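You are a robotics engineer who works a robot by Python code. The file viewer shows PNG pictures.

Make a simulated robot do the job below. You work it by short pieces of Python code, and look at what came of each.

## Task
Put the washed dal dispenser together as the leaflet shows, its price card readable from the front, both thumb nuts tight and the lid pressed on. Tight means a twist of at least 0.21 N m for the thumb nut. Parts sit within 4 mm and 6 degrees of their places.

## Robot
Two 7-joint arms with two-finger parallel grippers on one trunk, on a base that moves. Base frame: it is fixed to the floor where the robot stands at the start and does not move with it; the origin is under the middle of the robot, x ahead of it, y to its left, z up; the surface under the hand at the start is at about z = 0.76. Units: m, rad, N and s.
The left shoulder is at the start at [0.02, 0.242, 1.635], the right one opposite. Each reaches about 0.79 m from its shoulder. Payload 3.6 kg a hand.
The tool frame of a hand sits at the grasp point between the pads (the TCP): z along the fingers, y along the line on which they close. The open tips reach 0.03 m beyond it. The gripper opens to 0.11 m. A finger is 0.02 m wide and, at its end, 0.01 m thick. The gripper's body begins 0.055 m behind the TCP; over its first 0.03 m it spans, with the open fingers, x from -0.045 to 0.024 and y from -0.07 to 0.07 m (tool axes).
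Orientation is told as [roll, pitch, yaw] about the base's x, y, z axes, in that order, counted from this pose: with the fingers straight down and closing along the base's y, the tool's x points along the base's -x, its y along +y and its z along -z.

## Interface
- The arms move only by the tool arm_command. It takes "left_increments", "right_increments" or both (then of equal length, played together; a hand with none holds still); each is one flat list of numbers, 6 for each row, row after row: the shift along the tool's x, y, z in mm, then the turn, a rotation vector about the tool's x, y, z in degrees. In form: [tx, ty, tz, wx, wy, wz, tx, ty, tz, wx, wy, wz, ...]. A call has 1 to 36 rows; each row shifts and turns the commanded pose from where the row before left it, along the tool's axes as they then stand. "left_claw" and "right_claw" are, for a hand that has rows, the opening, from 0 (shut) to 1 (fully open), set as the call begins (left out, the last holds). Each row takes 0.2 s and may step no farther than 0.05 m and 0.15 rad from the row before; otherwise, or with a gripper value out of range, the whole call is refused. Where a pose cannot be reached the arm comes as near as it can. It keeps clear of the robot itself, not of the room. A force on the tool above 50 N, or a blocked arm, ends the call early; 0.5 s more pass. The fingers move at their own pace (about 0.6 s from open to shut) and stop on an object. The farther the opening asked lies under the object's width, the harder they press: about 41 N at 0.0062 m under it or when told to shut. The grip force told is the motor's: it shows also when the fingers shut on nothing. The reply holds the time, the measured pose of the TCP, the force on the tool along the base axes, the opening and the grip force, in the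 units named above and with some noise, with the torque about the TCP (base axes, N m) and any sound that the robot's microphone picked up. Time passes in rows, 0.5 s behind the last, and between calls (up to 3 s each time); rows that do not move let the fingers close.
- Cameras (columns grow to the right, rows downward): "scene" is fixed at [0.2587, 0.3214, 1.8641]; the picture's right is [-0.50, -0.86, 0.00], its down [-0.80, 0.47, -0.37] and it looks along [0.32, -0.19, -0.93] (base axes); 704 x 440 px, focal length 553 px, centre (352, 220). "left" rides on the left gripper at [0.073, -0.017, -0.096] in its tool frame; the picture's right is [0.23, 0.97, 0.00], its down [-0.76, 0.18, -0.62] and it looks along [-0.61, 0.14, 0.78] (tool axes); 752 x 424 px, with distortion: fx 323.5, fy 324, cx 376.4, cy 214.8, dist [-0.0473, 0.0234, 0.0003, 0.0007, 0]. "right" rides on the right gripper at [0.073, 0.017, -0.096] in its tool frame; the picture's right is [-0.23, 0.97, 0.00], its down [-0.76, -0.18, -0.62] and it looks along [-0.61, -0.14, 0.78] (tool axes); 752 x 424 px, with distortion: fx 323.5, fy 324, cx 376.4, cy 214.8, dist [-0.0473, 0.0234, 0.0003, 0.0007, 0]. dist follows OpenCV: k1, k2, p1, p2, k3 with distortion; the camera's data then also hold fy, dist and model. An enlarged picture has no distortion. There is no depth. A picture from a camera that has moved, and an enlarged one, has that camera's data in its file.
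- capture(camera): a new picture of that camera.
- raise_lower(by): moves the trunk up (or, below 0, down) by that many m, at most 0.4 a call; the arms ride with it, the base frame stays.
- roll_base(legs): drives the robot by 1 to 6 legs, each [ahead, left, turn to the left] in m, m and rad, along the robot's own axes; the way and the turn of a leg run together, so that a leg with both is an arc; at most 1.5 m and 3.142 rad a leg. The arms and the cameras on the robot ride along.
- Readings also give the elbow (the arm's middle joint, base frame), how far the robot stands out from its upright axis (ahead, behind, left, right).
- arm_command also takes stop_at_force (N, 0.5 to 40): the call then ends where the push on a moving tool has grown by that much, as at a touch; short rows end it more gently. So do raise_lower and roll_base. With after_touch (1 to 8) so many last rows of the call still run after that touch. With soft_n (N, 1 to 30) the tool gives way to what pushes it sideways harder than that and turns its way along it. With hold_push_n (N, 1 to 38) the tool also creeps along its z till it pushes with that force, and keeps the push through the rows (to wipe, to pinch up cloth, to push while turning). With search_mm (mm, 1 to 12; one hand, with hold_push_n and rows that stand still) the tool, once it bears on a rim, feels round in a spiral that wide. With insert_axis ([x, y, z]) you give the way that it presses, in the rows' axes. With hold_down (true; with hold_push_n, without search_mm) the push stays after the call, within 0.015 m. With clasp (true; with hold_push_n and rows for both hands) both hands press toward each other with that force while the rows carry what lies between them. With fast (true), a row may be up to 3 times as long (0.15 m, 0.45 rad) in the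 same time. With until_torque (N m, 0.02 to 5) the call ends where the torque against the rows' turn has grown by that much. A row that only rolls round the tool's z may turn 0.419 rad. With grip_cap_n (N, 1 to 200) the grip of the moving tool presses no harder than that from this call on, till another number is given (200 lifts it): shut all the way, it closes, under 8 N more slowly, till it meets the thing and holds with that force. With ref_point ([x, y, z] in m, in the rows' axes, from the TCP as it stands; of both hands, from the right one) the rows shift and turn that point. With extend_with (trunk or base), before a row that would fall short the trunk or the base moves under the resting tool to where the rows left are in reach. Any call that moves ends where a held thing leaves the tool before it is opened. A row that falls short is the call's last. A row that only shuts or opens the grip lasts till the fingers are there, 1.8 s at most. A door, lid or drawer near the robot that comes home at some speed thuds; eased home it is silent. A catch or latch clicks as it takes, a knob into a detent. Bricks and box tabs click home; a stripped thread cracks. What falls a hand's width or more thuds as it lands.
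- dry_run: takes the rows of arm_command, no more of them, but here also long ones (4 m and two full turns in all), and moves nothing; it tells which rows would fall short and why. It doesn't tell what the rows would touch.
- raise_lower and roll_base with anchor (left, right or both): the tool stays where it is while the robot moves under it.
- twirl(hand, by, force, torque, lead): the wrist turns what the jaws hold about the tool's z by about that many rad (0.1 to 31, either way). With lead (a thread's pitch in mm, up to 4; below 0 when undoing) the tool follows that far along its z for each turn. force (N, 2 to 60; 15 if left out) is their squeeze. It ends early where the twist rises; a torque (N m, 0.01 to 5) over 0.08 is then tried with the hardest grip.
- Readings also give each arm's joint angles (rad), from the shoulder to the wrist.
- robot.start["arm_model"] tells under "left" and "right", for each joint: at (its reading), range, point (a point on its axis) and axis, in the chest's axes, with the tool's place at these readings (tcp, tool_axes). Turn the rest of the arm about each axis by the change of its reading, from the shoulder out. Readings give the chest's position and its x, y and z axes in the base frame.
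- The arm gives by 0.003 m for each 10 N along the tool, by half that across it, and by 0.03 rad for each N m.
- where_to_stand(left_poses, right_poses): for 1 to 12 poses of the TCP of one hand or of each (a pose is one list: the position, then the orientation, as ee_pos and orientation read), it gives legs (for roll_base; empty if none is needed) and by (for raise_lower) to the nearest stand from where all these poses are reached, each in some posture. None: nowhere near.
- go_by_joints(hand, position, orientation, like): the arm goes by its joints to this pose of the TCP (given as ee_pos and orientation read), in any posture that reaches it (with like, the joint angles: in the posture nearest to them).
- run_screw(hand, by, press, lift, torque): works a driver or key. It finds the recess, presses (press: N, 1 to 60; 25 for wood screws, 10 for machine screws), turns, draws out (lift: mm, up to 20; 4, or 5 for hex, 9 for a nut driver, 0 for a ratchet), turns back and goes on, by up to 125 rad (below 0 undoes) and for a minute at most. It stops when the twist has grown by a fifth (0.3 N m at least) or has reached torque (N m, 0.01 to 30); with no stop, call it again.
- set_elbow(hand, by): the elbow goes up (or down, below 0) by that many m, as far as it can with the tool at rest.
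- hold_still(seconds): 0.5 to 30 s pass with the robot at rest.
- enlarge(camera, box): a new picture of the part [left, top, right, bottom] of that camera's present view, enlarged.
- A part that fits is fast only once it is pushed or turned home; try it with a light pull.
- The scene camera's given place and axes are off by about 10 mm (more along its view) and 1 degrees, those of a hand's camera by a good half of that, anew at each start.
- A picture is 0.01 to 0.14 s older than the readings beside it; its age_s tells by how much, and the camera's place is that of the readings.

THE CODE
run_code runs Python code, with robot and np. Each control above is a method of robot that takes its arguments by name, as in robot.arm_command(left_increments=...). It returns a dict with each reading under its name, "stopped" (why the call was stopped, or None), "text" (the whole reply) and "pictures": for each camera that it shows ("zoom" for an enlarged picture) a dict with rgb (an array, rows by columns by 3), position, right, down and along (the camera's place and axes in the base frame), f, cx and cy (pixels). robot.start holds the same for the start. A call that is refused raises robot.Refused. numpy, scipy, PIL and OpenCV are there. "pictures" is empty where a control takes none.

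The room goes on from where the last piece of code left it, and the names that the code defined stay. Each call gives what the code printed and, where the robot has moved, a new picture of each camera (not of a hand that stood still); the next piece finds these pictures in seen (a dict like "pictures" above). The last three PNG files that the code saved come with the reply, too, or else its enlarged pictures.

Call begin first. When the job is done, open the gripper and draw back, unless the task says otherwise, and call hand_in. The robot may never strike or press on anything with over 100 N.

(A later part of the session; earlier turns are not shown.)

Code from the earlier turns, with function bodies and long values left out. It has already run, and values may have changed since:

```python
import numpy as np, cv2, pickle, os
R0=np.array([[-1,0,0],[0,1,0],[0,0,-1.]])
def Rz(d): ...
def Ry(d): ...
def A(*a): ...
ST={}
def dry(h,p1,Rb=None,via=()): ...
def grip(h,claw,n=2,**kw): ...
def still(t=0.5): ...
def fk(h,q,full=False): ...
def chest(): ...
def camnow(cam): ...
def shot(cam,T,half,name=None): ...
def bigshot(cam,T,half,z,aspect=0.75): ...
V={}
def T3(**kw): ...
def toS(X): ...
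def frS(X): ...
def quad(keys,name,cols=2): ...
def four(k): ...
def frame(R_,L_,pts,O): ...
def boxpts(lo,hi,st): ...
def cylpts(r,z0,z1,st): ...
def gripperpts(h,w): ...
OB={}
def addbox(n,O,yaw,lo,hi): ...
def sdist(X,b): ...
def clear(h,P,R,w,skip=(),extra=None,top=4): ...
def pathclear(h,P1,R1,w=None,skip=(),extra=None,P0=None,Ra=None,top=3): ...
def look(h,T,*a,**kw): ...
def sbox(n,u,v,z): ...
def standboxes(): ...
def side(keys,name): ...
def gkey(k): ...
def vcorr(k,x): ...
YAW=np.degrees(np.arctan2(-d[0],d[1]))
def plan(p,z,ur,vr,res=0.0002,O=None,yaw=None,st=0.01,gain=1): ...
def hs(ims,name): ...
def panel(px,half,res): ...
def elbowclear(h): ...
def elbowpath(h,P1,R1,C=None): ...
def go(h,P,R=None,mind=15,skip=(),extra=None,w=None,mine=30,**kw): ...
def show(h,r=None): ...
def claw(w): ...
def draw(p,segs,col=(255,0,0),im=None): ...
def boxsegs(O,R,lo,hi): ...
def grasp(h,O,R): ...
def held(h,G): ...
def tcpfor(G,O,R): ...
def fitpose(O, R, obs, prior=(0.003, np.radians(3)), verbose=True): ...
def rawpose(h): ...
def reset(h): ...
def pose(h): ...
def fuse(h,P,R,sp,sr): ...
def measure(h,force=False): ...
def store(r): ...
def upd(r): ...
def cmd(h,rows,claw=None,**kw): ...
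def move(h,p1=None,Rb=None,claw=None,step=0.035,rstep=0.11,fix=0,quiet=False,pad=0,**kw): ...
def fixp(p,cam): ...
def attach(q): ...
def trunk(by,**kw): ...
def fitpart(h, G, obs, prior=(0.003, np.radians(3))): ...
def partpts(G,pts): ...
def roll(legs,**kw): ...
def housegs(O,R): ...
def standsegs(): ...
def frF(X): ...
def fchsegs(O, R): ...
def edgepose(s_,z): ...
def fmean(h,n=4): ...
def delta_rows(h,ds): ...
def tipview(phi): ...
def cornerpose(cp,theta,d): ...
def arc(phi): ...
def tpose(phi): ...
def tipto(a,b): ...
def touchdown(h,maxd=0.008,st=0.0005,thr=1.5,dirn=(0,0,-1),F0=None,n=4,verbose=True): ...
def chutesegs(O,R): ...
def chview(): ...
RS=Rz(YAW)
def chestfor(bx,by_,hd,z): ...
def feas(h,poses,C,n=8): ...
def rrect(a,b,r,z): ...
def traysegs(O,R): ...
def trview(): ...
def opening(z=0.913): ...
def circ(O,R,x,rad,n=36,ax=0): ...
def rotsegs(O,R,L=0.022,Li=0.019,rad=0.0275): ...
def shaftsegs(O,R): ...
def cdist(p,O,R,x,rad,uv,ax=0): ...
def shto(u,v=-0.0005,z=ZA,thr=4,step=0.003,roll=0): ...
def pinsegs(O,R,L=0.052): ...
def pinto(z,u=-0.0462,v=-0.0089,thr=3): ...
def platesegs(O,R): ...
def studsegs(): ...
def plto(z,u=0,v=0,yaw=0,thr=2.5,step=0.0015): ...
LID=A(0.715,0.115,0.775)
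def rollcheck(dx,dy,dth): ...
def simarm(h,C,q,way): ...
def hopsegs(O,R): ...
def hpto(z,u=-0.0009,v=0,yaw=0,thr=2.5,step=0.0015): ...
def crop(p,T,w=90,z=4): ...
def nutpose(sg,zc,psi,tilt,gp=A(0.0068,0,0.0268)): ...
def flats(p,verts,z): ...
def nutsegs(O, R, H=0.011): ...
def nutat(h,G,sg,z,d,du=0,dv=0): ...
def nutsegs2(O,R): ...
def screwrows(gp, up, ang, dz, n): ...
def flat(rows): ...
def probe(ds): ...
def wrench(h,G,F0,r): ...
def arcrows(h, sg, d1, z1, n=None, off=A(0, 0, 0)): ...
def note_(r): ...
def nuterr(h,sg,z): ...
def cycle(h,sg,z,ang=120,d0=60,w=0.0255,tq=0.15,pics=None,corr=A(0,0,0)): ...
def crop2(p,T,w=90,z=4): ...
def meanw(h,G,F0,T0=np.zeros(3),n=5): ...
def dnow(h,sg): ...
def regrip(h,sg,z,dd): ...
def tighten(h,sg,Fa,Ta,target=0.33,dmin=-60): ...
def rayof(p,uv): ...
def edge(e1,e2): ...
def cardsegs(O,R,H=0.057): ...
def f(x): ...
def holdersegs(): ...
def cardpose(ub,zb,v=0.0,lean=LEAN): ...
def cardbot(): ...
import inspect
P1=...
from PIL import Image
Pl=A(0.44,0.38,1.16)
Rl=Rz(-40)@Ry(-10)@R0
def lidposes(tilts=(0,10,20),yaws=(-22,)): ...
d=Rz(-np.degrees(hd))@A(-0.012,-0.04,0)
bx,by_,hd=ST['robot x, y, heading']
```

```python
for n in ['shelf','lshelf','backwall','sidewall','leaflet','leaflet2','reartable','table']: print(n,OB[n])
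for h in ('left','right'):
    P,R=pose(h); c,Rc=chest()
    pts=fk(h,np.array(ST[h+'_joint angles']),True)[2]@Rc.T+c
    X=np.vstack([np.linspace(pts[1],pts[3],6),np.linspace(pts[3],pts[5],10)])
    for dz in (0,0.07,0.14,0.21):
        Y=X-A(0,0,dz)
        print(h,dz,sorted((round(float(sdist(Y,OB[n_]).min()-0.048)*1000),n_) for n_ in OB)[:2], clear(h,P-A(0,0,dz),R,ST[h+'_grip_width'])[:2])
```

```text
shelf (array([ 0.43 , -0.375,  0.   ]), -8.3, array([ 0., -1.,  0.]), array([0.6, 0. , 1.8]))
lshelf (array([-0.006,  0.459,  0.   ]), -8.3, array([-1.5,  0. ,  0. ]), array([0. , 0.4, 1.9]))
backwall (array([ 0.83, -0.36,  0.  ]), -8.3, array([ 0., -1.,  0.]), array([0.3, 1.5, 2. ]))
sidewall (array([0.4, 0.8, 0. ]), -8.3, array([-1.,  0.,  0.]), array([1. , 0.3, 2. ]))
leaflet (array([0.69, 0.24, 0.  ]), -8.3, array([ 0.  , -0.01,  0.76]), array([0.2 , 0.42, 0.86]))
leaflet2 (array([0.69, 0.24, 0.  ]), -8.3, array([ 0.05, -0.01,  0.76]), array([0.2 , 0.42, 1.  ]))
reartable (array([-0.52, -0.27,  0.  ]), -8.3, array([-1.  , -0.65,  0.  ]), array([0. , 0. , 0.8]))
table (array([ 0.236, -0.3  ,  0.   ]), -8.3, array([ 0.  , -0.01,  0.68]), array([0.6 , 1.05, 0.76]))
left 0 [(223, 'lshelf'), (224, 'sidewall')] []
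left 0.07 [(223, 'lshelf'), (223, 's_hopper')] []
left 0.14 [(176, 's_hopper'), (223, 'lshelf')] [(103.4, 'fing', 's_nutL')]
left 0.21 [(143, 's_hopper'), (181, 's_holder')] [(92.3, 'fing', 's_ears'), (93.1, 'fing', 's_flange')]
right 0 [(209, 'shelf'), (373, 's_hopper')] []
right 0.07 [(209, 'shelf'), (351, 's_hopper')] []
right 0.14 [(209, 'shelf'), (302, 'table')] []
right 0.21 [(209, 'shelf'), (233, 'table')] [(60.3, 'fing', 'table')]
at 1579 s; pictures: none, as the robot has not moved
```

```python
P,R=pose('right')
r=go('right',P+A(0,0,0.08),R)
for k in range(3):
    r=trunk(-0.07)
    print(elbowclear('left'),elbowclear('right'),ST['left_ee_pos'],ST['right_ee_pos'])
    if r['stopped']: break
```

```text
right p [ 0.2224 -0.2938  1.1381] S [-112.9 -405.5 1138.1] o [  0.   -10.37  -5.04] F [-0.2, -0.3, -0.8] T [-0.03, -0.01, 0.01] w 0.0719 gf 0.2 stop None
trunk [0.1134, 0.0718, 1.4108] L [0.5177, 0.2218, 1.0987] [0.409, 0.5224, 1.3219] (222, 's_hopper') R [0.2235, -0.2928, 1.0684] [-0.0143, -0.4661, 1.3611] (208, 'shelf') None
(222, 's_hopper') (208, 'shelf') [0.5177, 0.2218, 1.0987] [0.2235, -0.2928, 1.0684]
trunk [0.1208, 0.0684, 1.3385] L [0.5182, 0.2212, 1.0296] [0.4133, 0.5245, 1.2517] (175, 's_hopper') R [0.2235, -0.2951, 0.9938] [-0.017, -0.463, 1.2831] (205, 'shelf') None
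(175, 's_hopper') (205, 'shelf') [0.5182, 0.2212, 1.0296] [0.2235, -0.2951, 0.9938]
trunk [0.1351, 0.0653, 1.2699] L [0.5175, 0.222, 0.9595] [0.4195, 0.5274, 1.1814] (143, 's_hopper') R [0.2251, -0.2945, 0.9163] [-0.0081, -0.4672, 1.2101] (195, 'shelf') None
(143, 's_hopper') (195, 'shelf') [0.5175, 0.222, 0.9595] [0.2251, -0.2945, 0.9163]
at 1584 s; pictures: scene, right, left
```

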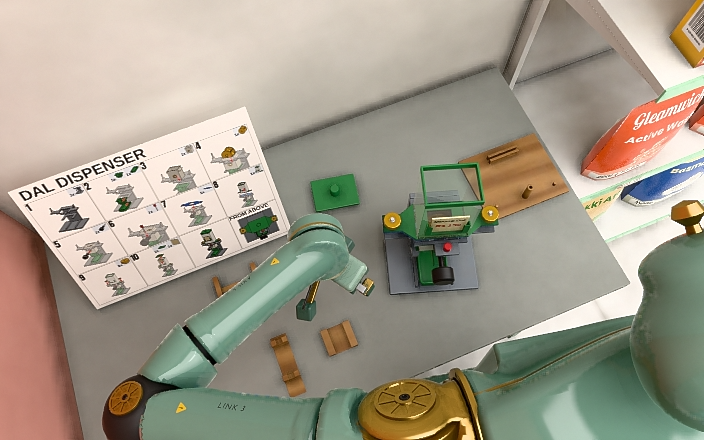

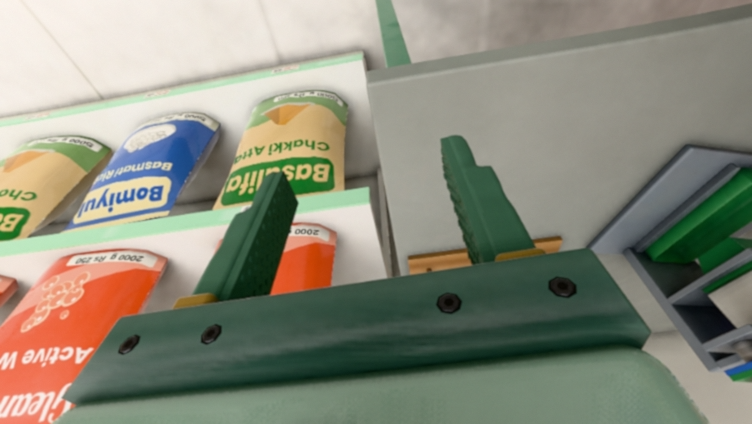

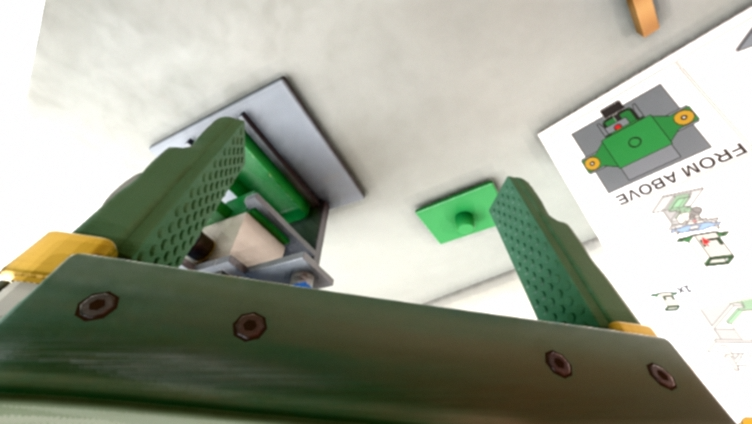

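```python
print(T3(f0=(390,258),f1=(400,262),d2=(393,284),d1=(422,258)))
print(T3(f0=(282,306),f1=(281,404))); print(T3(f0=(581,285),f1=(632,240))); print(T3(f0=(214,135),f1=(154,198)))
Rv=Rz(-24)@Ry(-15)@R0
Pv=A(0.60,0.175,0.86)
print(pathclear('left',Pv,Rv)); print(dry('left',Pv,Rv)); print(elbowpath('left',Pv,Rv))
```

```text
(array([0.7215, 0.117 , 0.7911]), array([0.78, 1.14, 1.19, 0.5 ]))
(array([0.7439, 0.0571, 0.7647]), array([0.93, 0.93]))
(array([0.7759, 0.1461, 0.7644]), array([0.6, 0.6]))
(array([0.6763, 0.0818, 0.7657]), array([0.63, 0.63]))
[(10.3, 'fing', 's_flange', 0.92), (10.3, 'fing', 's_plate2', 0.92), (10.7, 'fing', 's_ears', 1.0)]
every row is in reach
((70, 's_nutL', 1.0), array([0.4372, 0.4539, 1.0971]))
at 1584 s; pictures: scene
```

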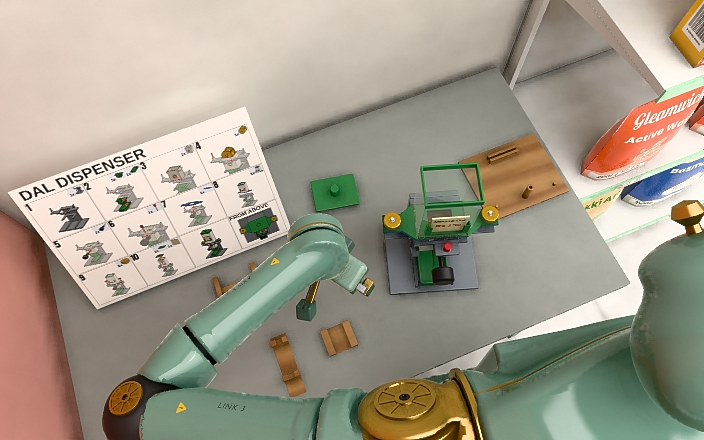

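```python
LID=A(0.7215,0.117,0.775)
r=grip('left',claw(0.05))
Rv=Rz(-24)@Ry(-15)@R0
Pv=A(0.62,0.20,0.87)
print(pathclear('left',Pv,Rv)); print(dry('left',Pv,Rv)); print(elbowpath('left',Pv,Rv))
r=go('left',Pv,Rv,mind=25)
still(0.5)
V['f2']=shot('left',LID,0.085,'a.png')
```

```text
left p [0.5177 0.2208 0.959 ] S [-82.8 187.1 959. ] o [  0.06  -9.97 -65.2 ] F [0.0, 0.5, -0.4] T [-0.02, -0.03, -0.03] w 0.0495 gf 0.1 stop None
   > left_mean force: [-0.13, -0.01, -0.06]
[(38.4, 'fing', 'leaflet', 1.0), (45.3, 'body', 's_nutL', 0.58), (49.1, 'body', 's_flange', 0.67)]
every row is in reach
((98, 's_nutL', 1.0), array([0.4373, 0.4679, 1.1115]))
left p [0.6195 0.2006 0.8696] S [ 17.1 215.2 869.6] o [ -0.06 -14.78 -24.01] F [1.1, -0.8, 0.6] T [0.01, 0.01, 0.02] w 0.0495 gf 0.1 stop None
at 1588 s; pictures: scene, left, a.png
```

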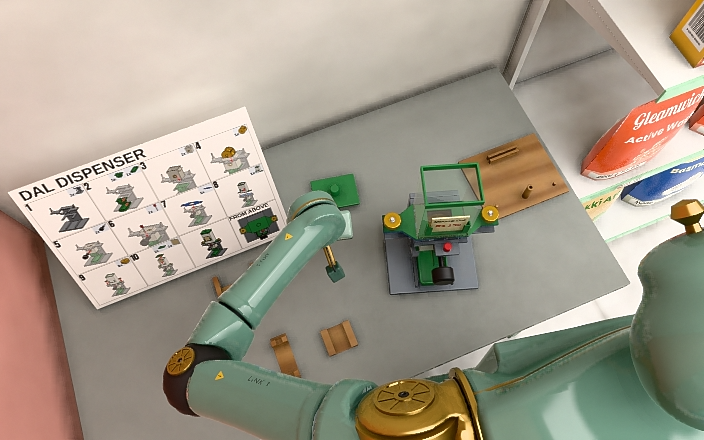

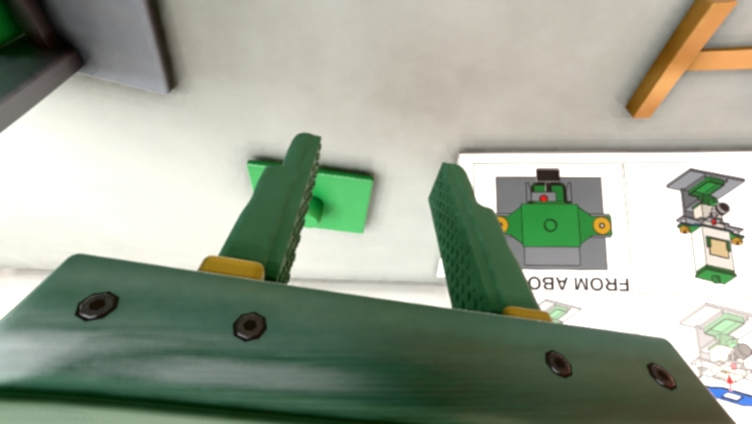

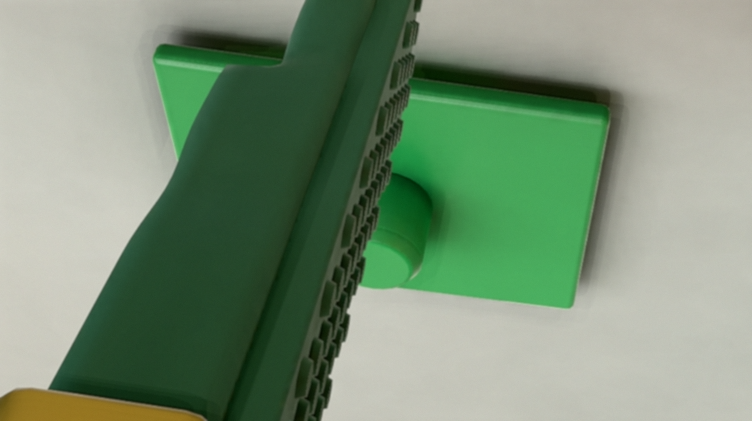

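```python
Rv=Rz(-22)@Ry(-8)@R0
Pv=A(0.675,0.150,0.865)
print(pathclear('left',Pv,Rv))
r=go('left',Pv,Rv,mind=25)
still(0.5)
V['f3']=shot('left',LID,0.08,'a.png')
Rv=Rz(-22)@R0
Pv=A(0.7215,0.117,0.865)
print(pathclear('left',Pv,Rv))
r=go('left',Pv,Rv,mind=25,claw=claw(0.07))
still(0.5)
V['f4']=shot('left',LID,0.08,'b.png')
```

```text
[(28.5, 'fing', 'leaflet', 0.43), (36.9, 'body', 'leaflet2', 1.0), (40.5, 'fing', 'lid', 1.0)]
left p [0.6756 0.1504 0.8648] S [ 89.8 195.8 864.8] o [  0.23  -7.73 -22.06] F [-0.4, 0.0, 0.6] T [0.0, -0.02, -0.01] w 0.0495 gf 0.1 stop None
[(36.4, 'body', 'leaflet2', 0.0), (37.8, 'cam', 's_nutL', 0.6), (38.9, 'cam', 's_flange', 0.6)]
left p [0.7218 0.1172 0.8654] S [146.1 187.2 865.4] o [  0.11   0.17 -21.94] F [0.0, 0.6, 0.5] T [-0.02, 0.01, 0.02] w 0.0697 gf 0.0 stop None
at 1591 s; pictures: scene, left, a.png, b.png
```

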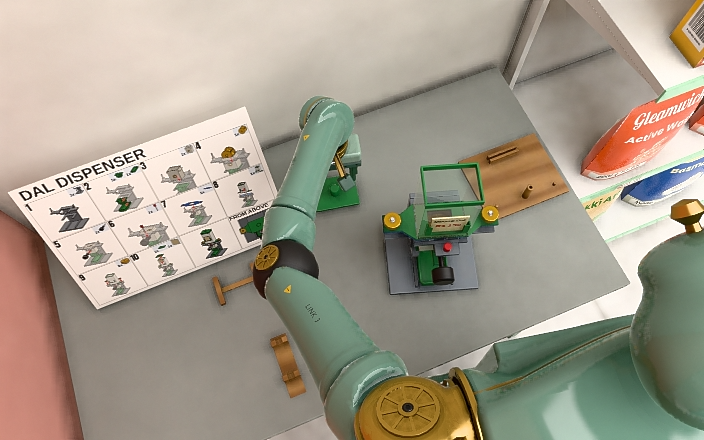

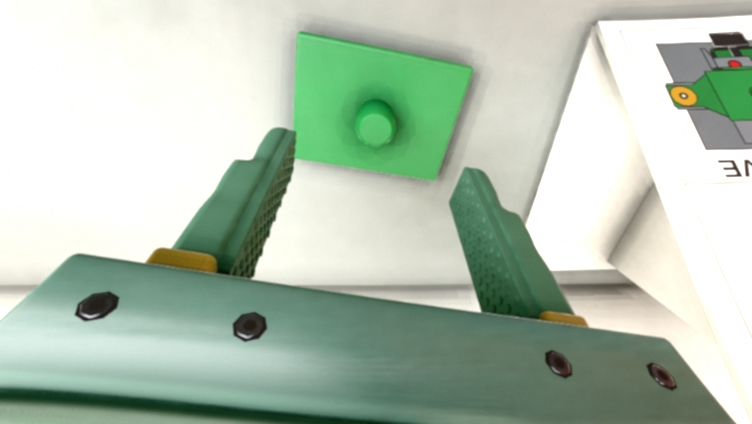

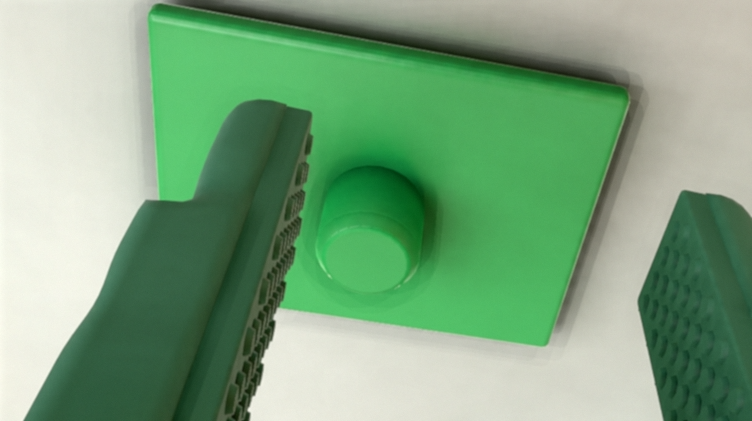

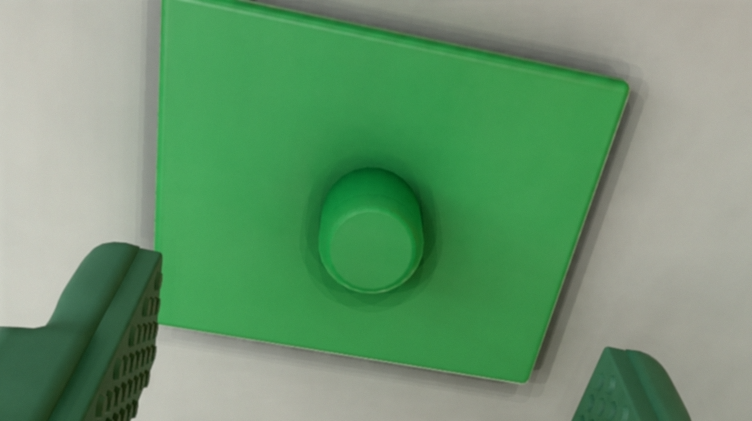

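```python
kt=T3(f3=(366,258),f4=(371,250),f0=(390,258),f1=(400,262)); print(kt)
c1=T3(f3=(152,14),f2=(156,60),f0=(214,135),f1=(154,198)); print(c1)
c2=T3(f3=(626,98),f4=(625,90),f2=(606,120)); print(c2)
c3=T3(f3=(545,344),f4=(525,381),f2=(572,306),f0=(581,285),f1=(632,240)); print(c3)
a=c2[0]-c1[0]; b=c3[0]-c2[0]
print(np.linalg.norm(a),np.degrees(np.arctan2(a[1],a[0]))-90,np.linalg.norm(b),np.degrees(np.arctan2(b[1],b[0])), (c1[0]+c3[0])/2)
```

```text
(array([0.7236, 0.1149, 0.7875]), array([0.29, 0.56, 0.29, 0.67]))
(array([0.6748, 0.083 , 0.7684]), array([0.76, 0.49, 0.96, 0.51]))
(array([0.7063, 0.1718, 0.7677]), array([0.51, 0.17, 0.66]))
(array([0.7737, 0.1478, 0.7681]), array([0.45, 0.19, 1.12, 0.61, 1.13]))
0.09420061231806849 -19.517442391645915 0.07163262043163356 -19.606016985519883 [0.7243 0.1154 0.7683]
at 1591 s; pictures: none, as the robot has not moved
```

```python
LO=A(0.7239,0.1152,0.768); LR=Rz(-19.55)
LW=(0.0362,0.0474)
def lidsegs(O,R,plug=False):
    s=boxsegs(O,R,(-LW[0],-LW[1],-0.004),(LW[0],LW[1],0))
    s+=circ(O,R,0.0,0.011,ax=2)+circ(O,R,0.0175,0.011,ax=2)+circ(O,R,0.0198,0.0087,ax=2)
    if plug: s+=boxsegs(O,R,(-0.0305,-0.0418,-0.008),(0.0305,0.0418,-0.004))
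    return s
for k,n in (('f3','a.png'),('f4','b.png'),('f2','c.png')):
    Image.fromarray(draw(V[k],lidsegs(LO,LR))).save(n)
```

```text
at 1591 s; pictures: a.png, b.png, c.png
```

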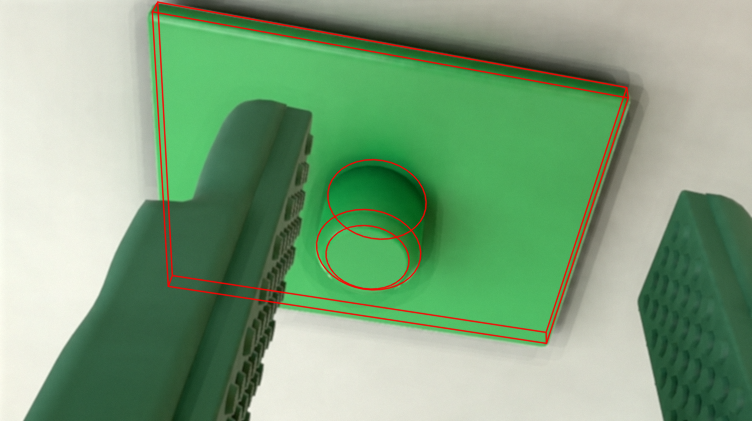

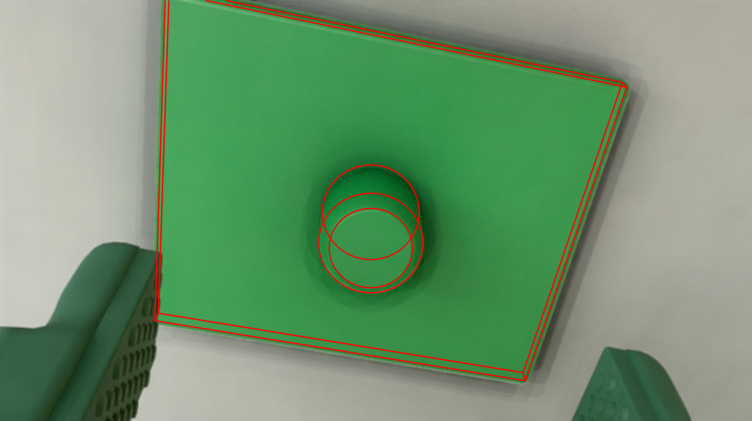

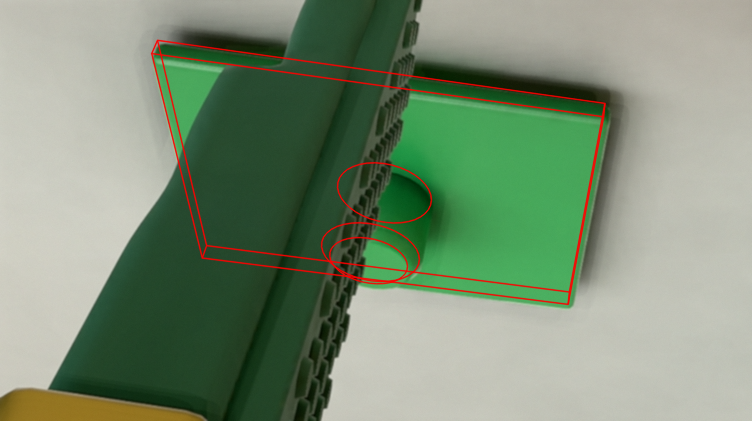

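```python
OB.pop('lid',None)
Rg=LR@R0
print(pathclear('left',A(LO[0],LO[1],0.80),Rg,w=0.04)); print(dry('left',A(LO[0],LO[1],0.80),Rg))
r=go('left',A(LO[0],LO[1],0.828),Rg,mind=15,claw=claw(0.04),fix=1)
still(0.5)
V['f5']=shot('left',LO,0.075)
Image.fromarray(draw(V['f5'],lidsegs(LO,LR))).save('a.png')
show('left')
```

```text
[(10.0, 'fing', 'table', 1.0), (45.8, 'cam', 's_ears', 0.67), (46.5, 'cam', 's_flange', 0.33)]
every row is in reach
left p [0.7237 0.1154 0.828 ] S [148.5 186.4 828. ] o [ -0.11  -0.06 -19.48] F [1.1, 0.1, -0.9] T [0.01, 0.03, -0.01] w 0.0399 gf 0.0 stop None
   elbow [0.4991, 0.2859, 1.0978] predicted [0.5011 0.2813 1.0996] (52, 'leaflet2')
left p [0.7234 0.1153 0.828 ] S [148.3 186.3 828. ] o [ -0.11  -0.29 -19.42] F [0.1, 0.1, -0.3] T [0.01, -0.02, 0.03] w 0.0399 gf 0.2 stop None
at 1592 s; pictures: scene, left, a.png
```

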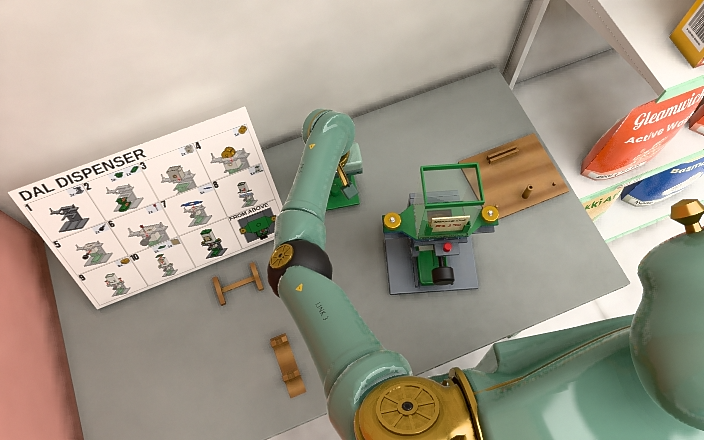

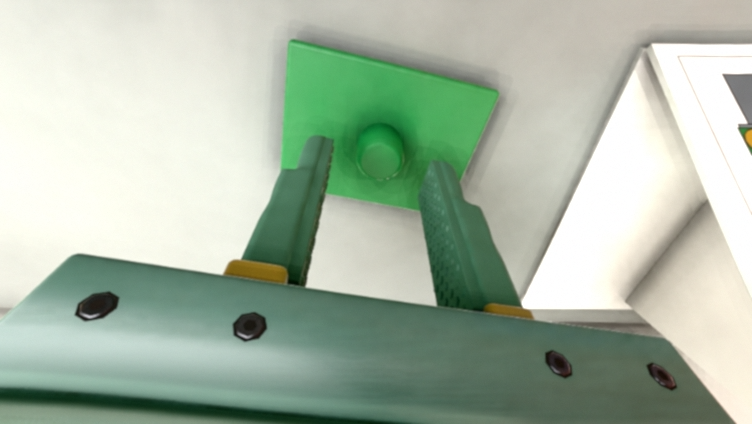

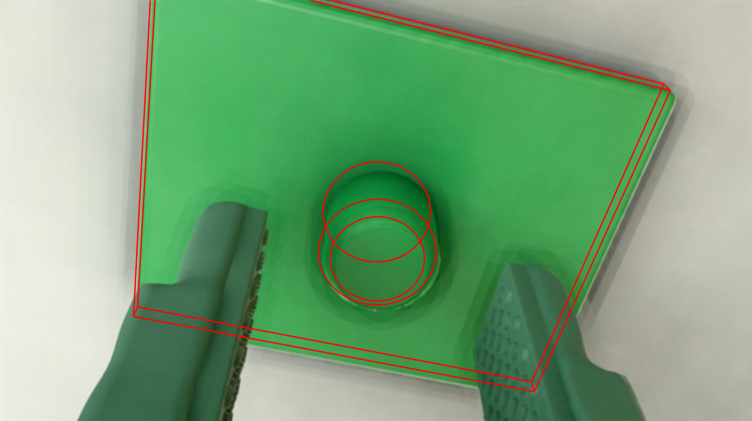

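```python
r=move('left',A(LO[0]+0.0005,LO[1]+0.0002,0.806),Rg,step=0.008,fix=1,stop_at_force=6)
d,F=touchdown('left',maxd=0.009,st=0.0007,thr=1.5)
V['f6']=shot('left',LO,0.08)
Image.fromarray(draw(V['f6'],lidsegs(LO,LR))).save('a.png')
```

```text
left p [0.7244 0.1154 0.8061] S [149.1 186.7 806.1] o [ -0.11   0.23 -19.42] F [1.3, 1.1, -0.3] T [0.01, -0.01, 0.01] w 0.0399 gf 0.1 stop None
0.7:[ 0.2 -0.2  0.2] 1.4:[ 0.  -0.2  0. ] 2.1:[0.2 0.2 0.4] 2.8:[0.2 0.1 0.1] 3.5:[ 0.5 -0.4  0.5] 4.2:[ 0.3 -0.4  0.4] 4.9:[-0.  -0.1  1.7]
left p [0.7243 0.1157 0.8007] S [149.  187.  800.7] o [  0.06   0.34 -19.54] F [0.2, -0.1, 1.4] T [0.01, -0.01, 0.0] w 0.0399 gf 0.1 stop None
at 1603 s; pictures: scene, left, a.png
```

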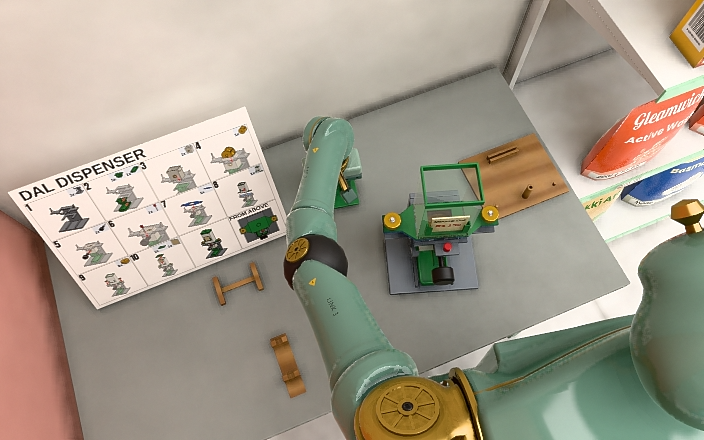

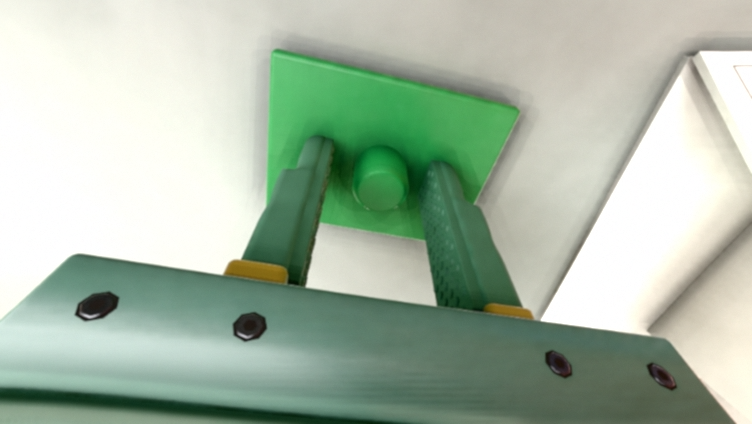

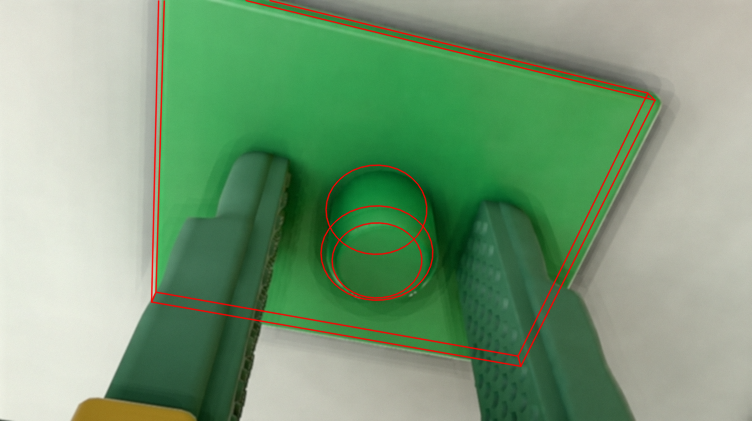

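```python
P,R=pose('left')
r=cmd('left',delta_rows('left',[LR@A(0,0.0007,0.0009)])+[[0]*6]*2)
r=grip('left',claw(0.026),n=2)
r=grip('left',claw(0.0165),n=4)
V['f7']=shot('left',LO,0.09)
Image.fromarray(draw(V['f7'],lidsegs(LO+A(0,0,0.002),LR))).save('a.png')
```

```text
left p [0.7244 0.1163 0.8018] S [148.8 187.6 801.8] o [  0.06   0.23 -19.54] F [1.0, 0.2, 0.7] T [-0.03, -0.03, -0.02] w 0.0256 gf 0.2 stop None
   > left_mean force: [0.07, 0.07, 1.17]
left p [0.7244 0.1163 0.8018] S [148.7 187.6 801.8] o [ -0.23   0.11 -19.65] F [0.0, 0.2, 1.5] T [-0.08, 0.04, 0.0] w 0.0209 gf 24.1 stop None
   > left_mean force: [-0.22, 0.29, 2.19]
at 1605 s; pictures: scene, left, a.png
```

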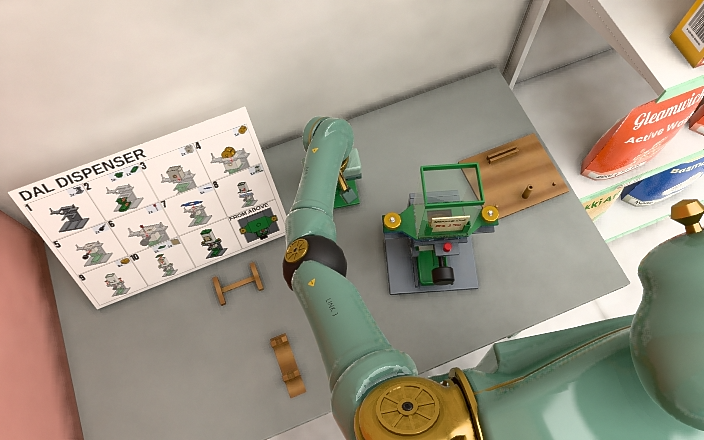

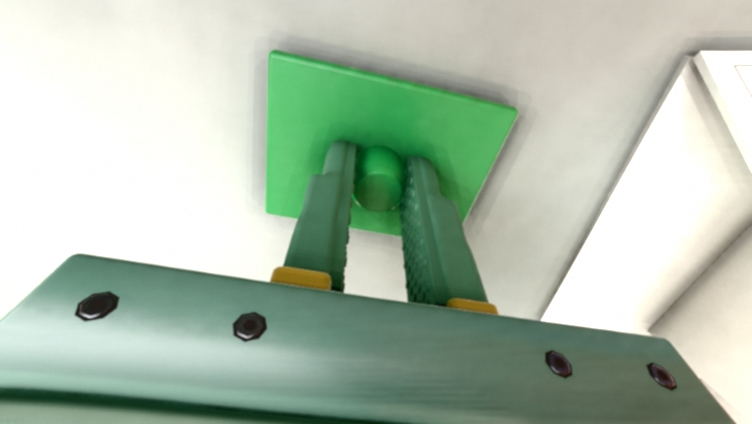

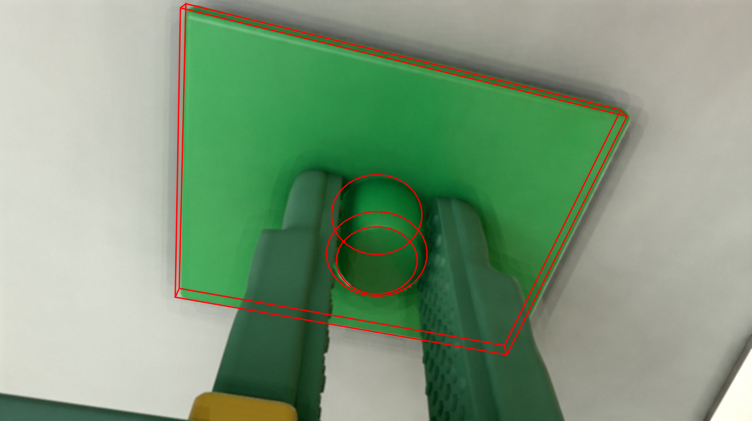

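```python
r=grip('left',claw(0.0132),n=3)
P,R=pose('left')
GL=grasp('left',A(0.7243,0.1158,0.7702),LR)
r=move('left',P+A(0,0,0.012),Rg,step=0.004)
r=move('left',P+A(0,0,0.06),Rg,step=0.015)
still(1.0); show('left')
V['f8']=shot('left',held('left',GL)[0],0.09)
Image.fromarray(draw(V['f8'],lidsegs(*held('left',GL)))).save('a.png')
```

```text
left p [0.7245 0.1164 0.8016] S [148.8 187.7 801.6] o [ -0.06  -0.06 -19.54] F [-0.2, 0.2, 1.9] T [-0.13, 0.05, -0.05] w 0.0206 gf 40.1 stop None
   > left_mean force: [-0.14, 0.15, 1.62]
left p [0.7244 0.1165 0.8137] S [148.7 187.8 813.7] o [  0.    -0.06 -19.54] F [0.6, -0.2, -0.6] T [-0.02, 0.0, 0.03] w 0.0206 gf 39.9 stop None
left p [0.7245 0.1166 0.8619] S [148.7 187.9 861.9] o [  0.     0.06 -19.54] F [-0.1, 0.2, -0.5] T [-0.01, -0.02, 0.0] w 0.0206 gf 39.7 stop None
left p [0.7245 0.1166 0.8619] S [148.7 187.9 861.9] o [  0.    -0.06 -19.54] F [0.0, -0.2, -0.5] T [-0.02, -0.01, -0.02] w 0.0206 gf 40.0 stop None
at 1610 s; pictures: scene, left, a.png
```

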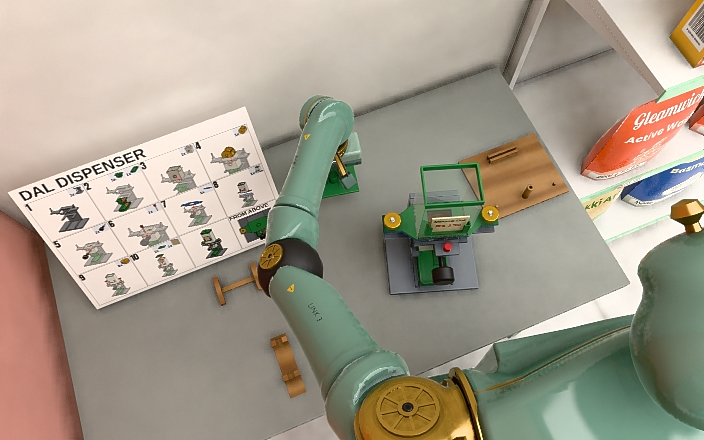

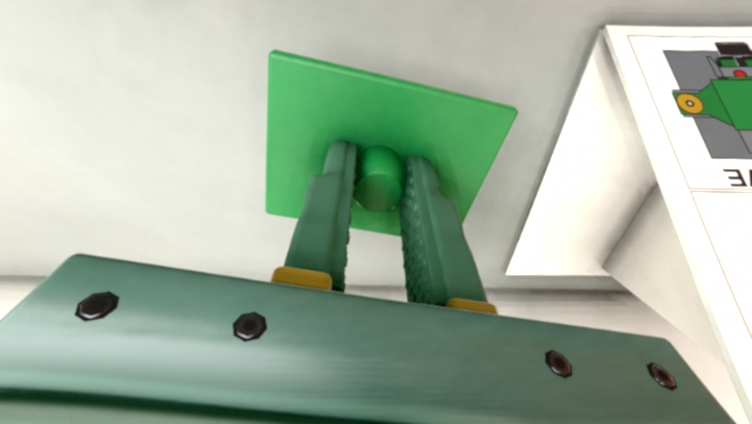

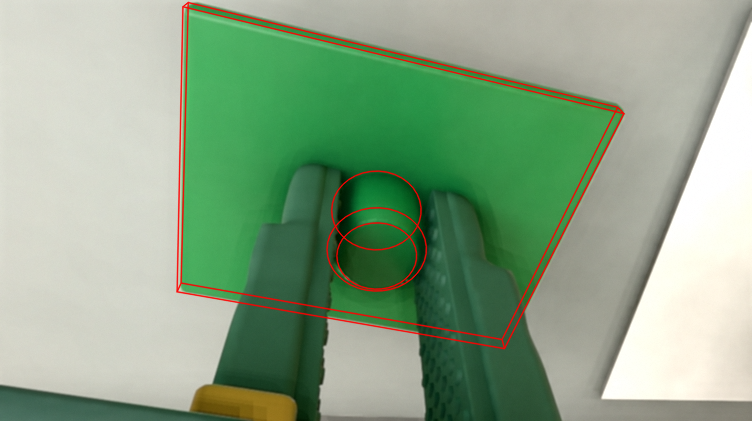

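```python
EXL=partpts(GL,boxpts((-0.037,-0.048,-0.011),(0.037,0.048,0.0))) 
print(EXL.shape)
P,R=pose('left')
P1=A(0.70,0.135,1.02)
print(pathclear('left',P1,Rg,extra=EXL), elbowpath('left',P1,Rg))
r=go('left',P1,Rg,extra=EXL,mind=25,step=0.025)
for k in range(2):
    r=trunk(0.07)
    if r['stopped']: break
show('left')
```

```text
Traceback (most recent call last):
  File "code264", line 1, in <module>
    EXL=partpts(GL,boxpts((-0.037,-0.048,-0.011),(0.037,0.048,0.0)))
                   ~~~~~~^^^^^^^^^^^^^^^^^^^^^^^^^^^^^^^^^^^^^^^^^^
TypeError: boxpts() missing 1 required positional argument: 'st'
at 1610 s; pictures: none, as the robot has not moved
```

```python
EXL=partpts(GL,boxpts((-0.037,-0.048,-0.011),(0.037,0.048,0.0),0.008)) 
print(np.shape(EXL), np.min(EXL,0), np.max(EXL,0))
P1=A(0.70,0.135,1.02)
print(pathclear('left',P1,Rg,extra=EXL), elbowpath('left',P1,Rg), dry('left',P1,Rg))
```

```text
(330, 3) [-0.0372 -0.0486  0.0313] [0.0369 0.0474 0.0426]
[(43.0, 'body', 'leaflet2', 0.57), (48.2, 'held', 'leaflet2', 1.0), (48.9, 'cam', 's_nutL', 0.07)] ((63, 'leaflet2', 0.0), array([0.5238, 0.3608, 1.1677])) every row is in reach
at 1610 s; pictures: scene
```

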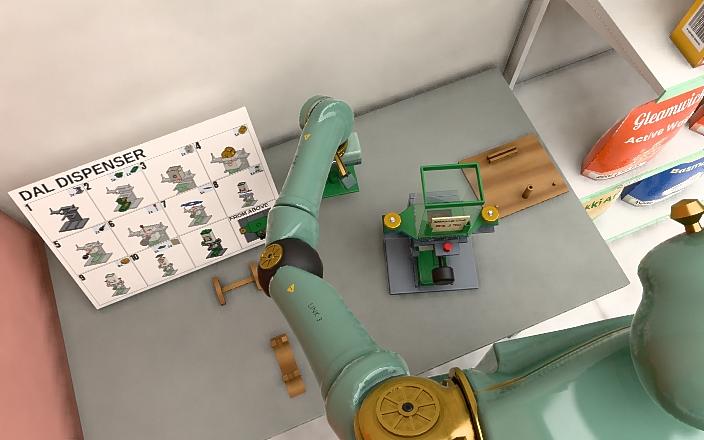

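```python
r=go('left',P1,Rg,extra=EXL,mind=25,step=0.025)
for k in range(2):
    r=trunk(0.07)
    if r['stopped']: break
show('left')
```

```text
left p [0.6996 0.1358 1.02  ] S [ 117.8  193.7 1020. ] o [  0.    -0.06 -19.54] F [-0.7, 0.3, 0.3] T [-0.02, 0.01, -0.05] w 0.0206 gf 39.9 stop None
trunk [0.1241, 0.0685, 1.3363] L [0.7004, 0.1349, 1.0897] [0.5222, 0.367, 1.2735] (153, 'backwall') R [0.2257, -0.2957, 0.9858] [-0.0193, -0.4636, 1.2692] (193, 'shelf') None
trunk [0.1146, 0.0712, 1.4073] L [0.6998, 0.1333, 1.1599] [0.5184, 0.3616, 1.3551] (154, 'backwall') R [0.2255, -0.2949, 1.0555] [-0.023, -0.4582, 1.3317] (194, 'shelf') None
left p [0.6998 0.1333 1.1599] S [ 119.1  191.6 1159.9] o [ -0.06  -0.23 -19.54] F [-0.5, -0.6, -0.6] T [-0.03, -0.01, -0.01] w 0.0206 gf 40.0 stop None
at 1614 s; pictures: scene, right, left
```

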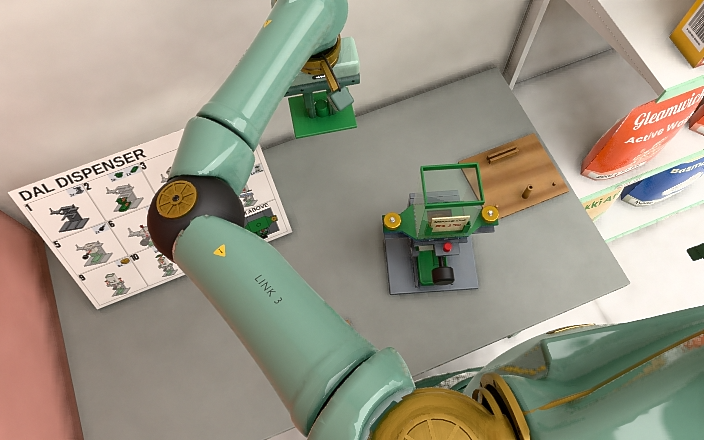

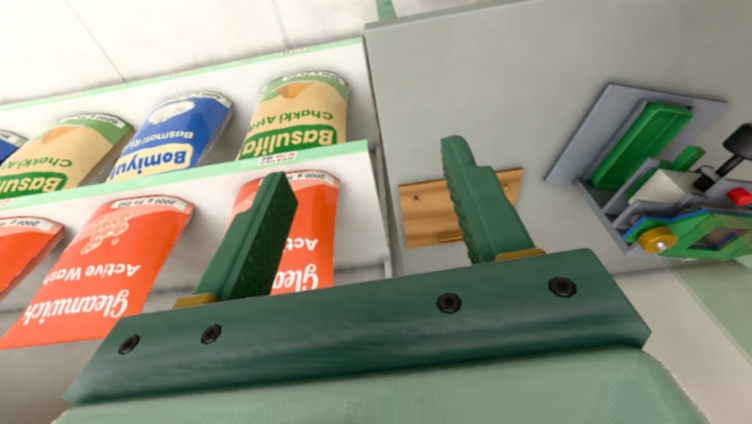

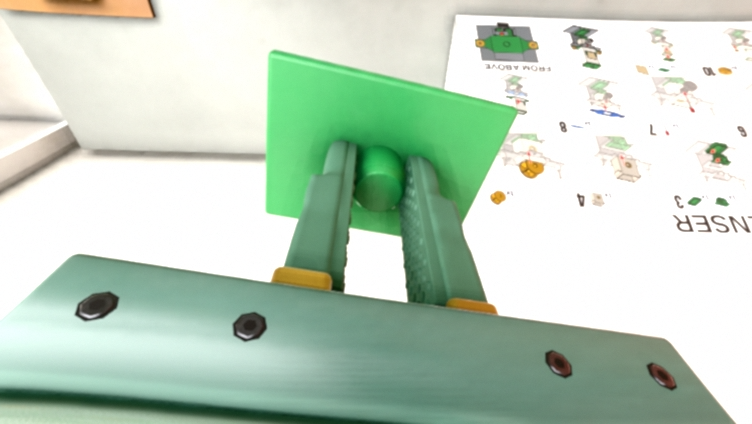

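```python
HT=frS(A(0.001,0,1.0835))
for yaw in (30,45,55,63):
    for t in (45,55):
        R=Rz(yaw)@Ry(-t)@R0
        cam=HT-Rz(yaw+8)@A(0.29,0,0)+A(0,0,-0.004)
        P=cam-R@A(0.073,0.017,-0.096)
        print(yaw,t,P.round(3),pathclear('right',P,R,w=0.11)[:1],elbowpath('right',P,R),dry('right',P,R)[:100])
```

```text
30 45 [ 0.391 -0.117  1.063] [(82.2, 'fing', 's_hopper', 1.0)] ((194, 'shelf', 0.0), array([ 0.0604, -0.3783,  1.18  ])) every row is in reach
30 55 [ 0.392 -0.117  1.084] [(79.1, 'fing', 's_hopper', 1.0)] ((194, 'shelf', 0.0), array([ 0.0403, -0.3863,  1.1879])) every row is in reach
45 45 [ 0.43  -0.143  1.063] [(85.9, 'fing', 's_hopper', 1.0)] ((119, 'shelf', 1.0), array([ 0.0892, -0.3914,  1.1964])) every row is in reach
45 55 [ 0.43  -0.142  1.084] [(82.9, 'fing', 's_hopper', 1.0)] ((117, 'shelf', 1.0), array([ 0.0743, -0.4041,  1.2089])) every row is in reach
55 45 [ 0.458 -0.154  1.063] [(61.9, 'wrist', 'shelf', 1.0)] ((73, 'shelf', 1.0), array([ 0.1182, -0.3847,  1.1966])) every row is in reach
55 55 [ 0.459 -0.153  1.084] [(57.3, 'wrist', 'shelf', 1.0)] ((64, 'shelf', 1.0), array([ 0.1036, -0.3942,  1.2027])) every row is in reach
63 45 [ 0.483 -0.159  1.063] [(30.1, 'wrist', 'shelf', 1.0)] ((46, 'shelf', 1.0), array([ 0.1476, -0.3723,  1.1954])) every row is in reach
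63 55 [ 0.483 -0.158  1.084] [(13.1, 'wrist', 'shelf', 1.0)] ((32, 'shelf', 1.0), array([ 0.1347, -0.3789,  1.1965])) every row is in reach
at 1614 s; pictures: scene
```

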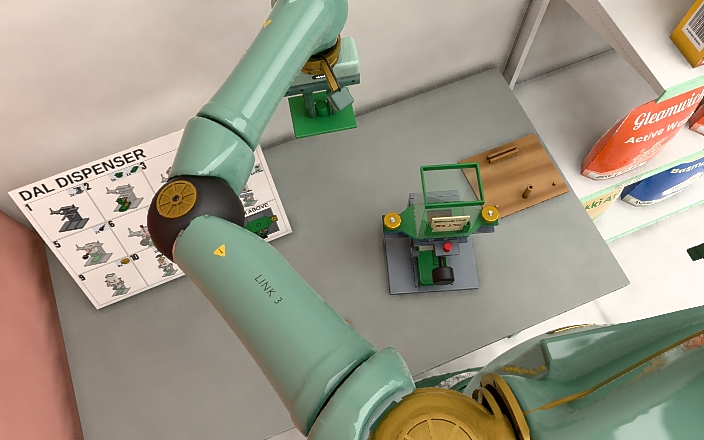

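```python
yaw=40; Rr=Rz(yaw)@Ry(-55)@R0
cam=HT-Rz(yaw-6)@A(0.29,0,0)+A(0,0,-0.002)
Pr=cam-Rr@A(0.073,0.017,-0.096)
r=go('right',Pr,Rr,mind=30,claw=1.0)
HR=Rz(YAW-0.3)
Pl,Rl=tcpfor(GL,HT+A(0,0,0.05),HR)
print(Pl,pathclear('left',Pl,Rl,extra=EXL),elbowpath('left',Pl,Rl),dry('left',Pl,Rl))
```

```text
right p [ 0.3704 -0.0812  1.0863] S [ -77.3 -148.9 1086.3] o [ -0.29 -55.12  40.16] F [0.2, 0.0, -0.2] T [0.01, -0.01, 0.02] w 0.1098 gf 0.1 stop None
[0.5079 0.0167 1.1649] [(36.2, 'held', 's_hopper', 0.47), (49.4, 'fing', 's_hopper', 0.63)] ((153, 'backwall', 0.0), array([0.5246, 0.3056, 1.36  ])) every row is in reach
at 1617 s; pictures: scene, right
```

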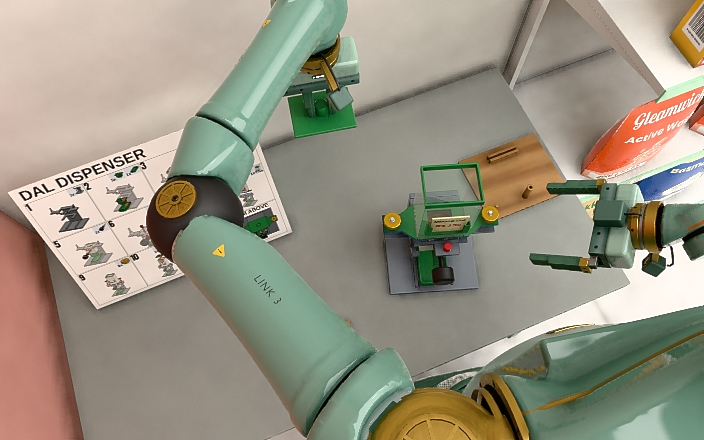

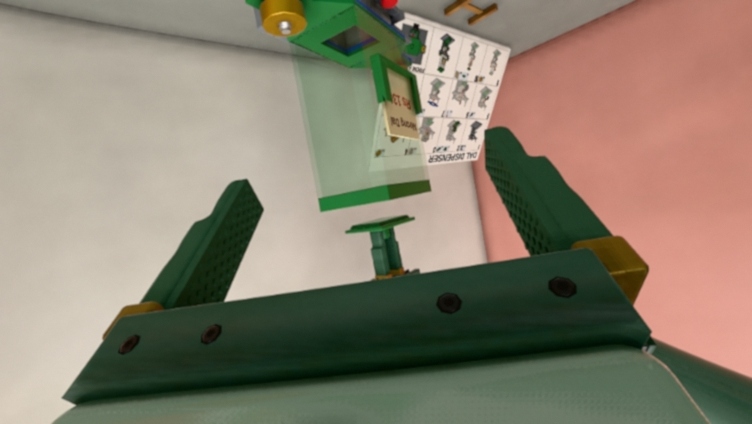

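```python
Pl,Rl=tcpfor(GL,HT+RS@A(0,0.115,0.04),HR)
r=go('left',Pl,Rl,extra=EXL,mind=20,step=0.025,fix=1)
still(0.7)
def rimsegs(O,R):
    return boxsegs(O,R,(-0.03385,-0.045,-0.012),(0.03385,0.045,0))+boxsegs(O,R,(-0.03085,-0.042,-0.0),(0.03085,0.042,0))
V['g1']=shot('left',HT,0.085)
Image.fromarray(draw(V['g1'],rimsegs(HT,HR))).save('a.png')
V['g1r']=shot('right',HT+A(0,0,0.01),0.085)
Image.fromarray(draw(V['g1r'],rimsegs(HT,HR))[::-1,::-1].copy()).save('b.png')
V['g1l']=shot('right',held('left',GL)[0],0.07)
Image.fromarray(V['g1l']['rgb'][::-1,::-1].copy()).save('c.png')
```

```text
left p [0.5601 0.1198 1.1551] S [   0.7  116.2 1155.1] o [ -0.29   0.29 -27.16] F [0.6, 0.8, -1.0] T [0.03, -0.02, 0.02] w 0.0206 gf 40.1 stop None
at 1620 s; pictures: scene, left, a.png, b.png, c.png
```

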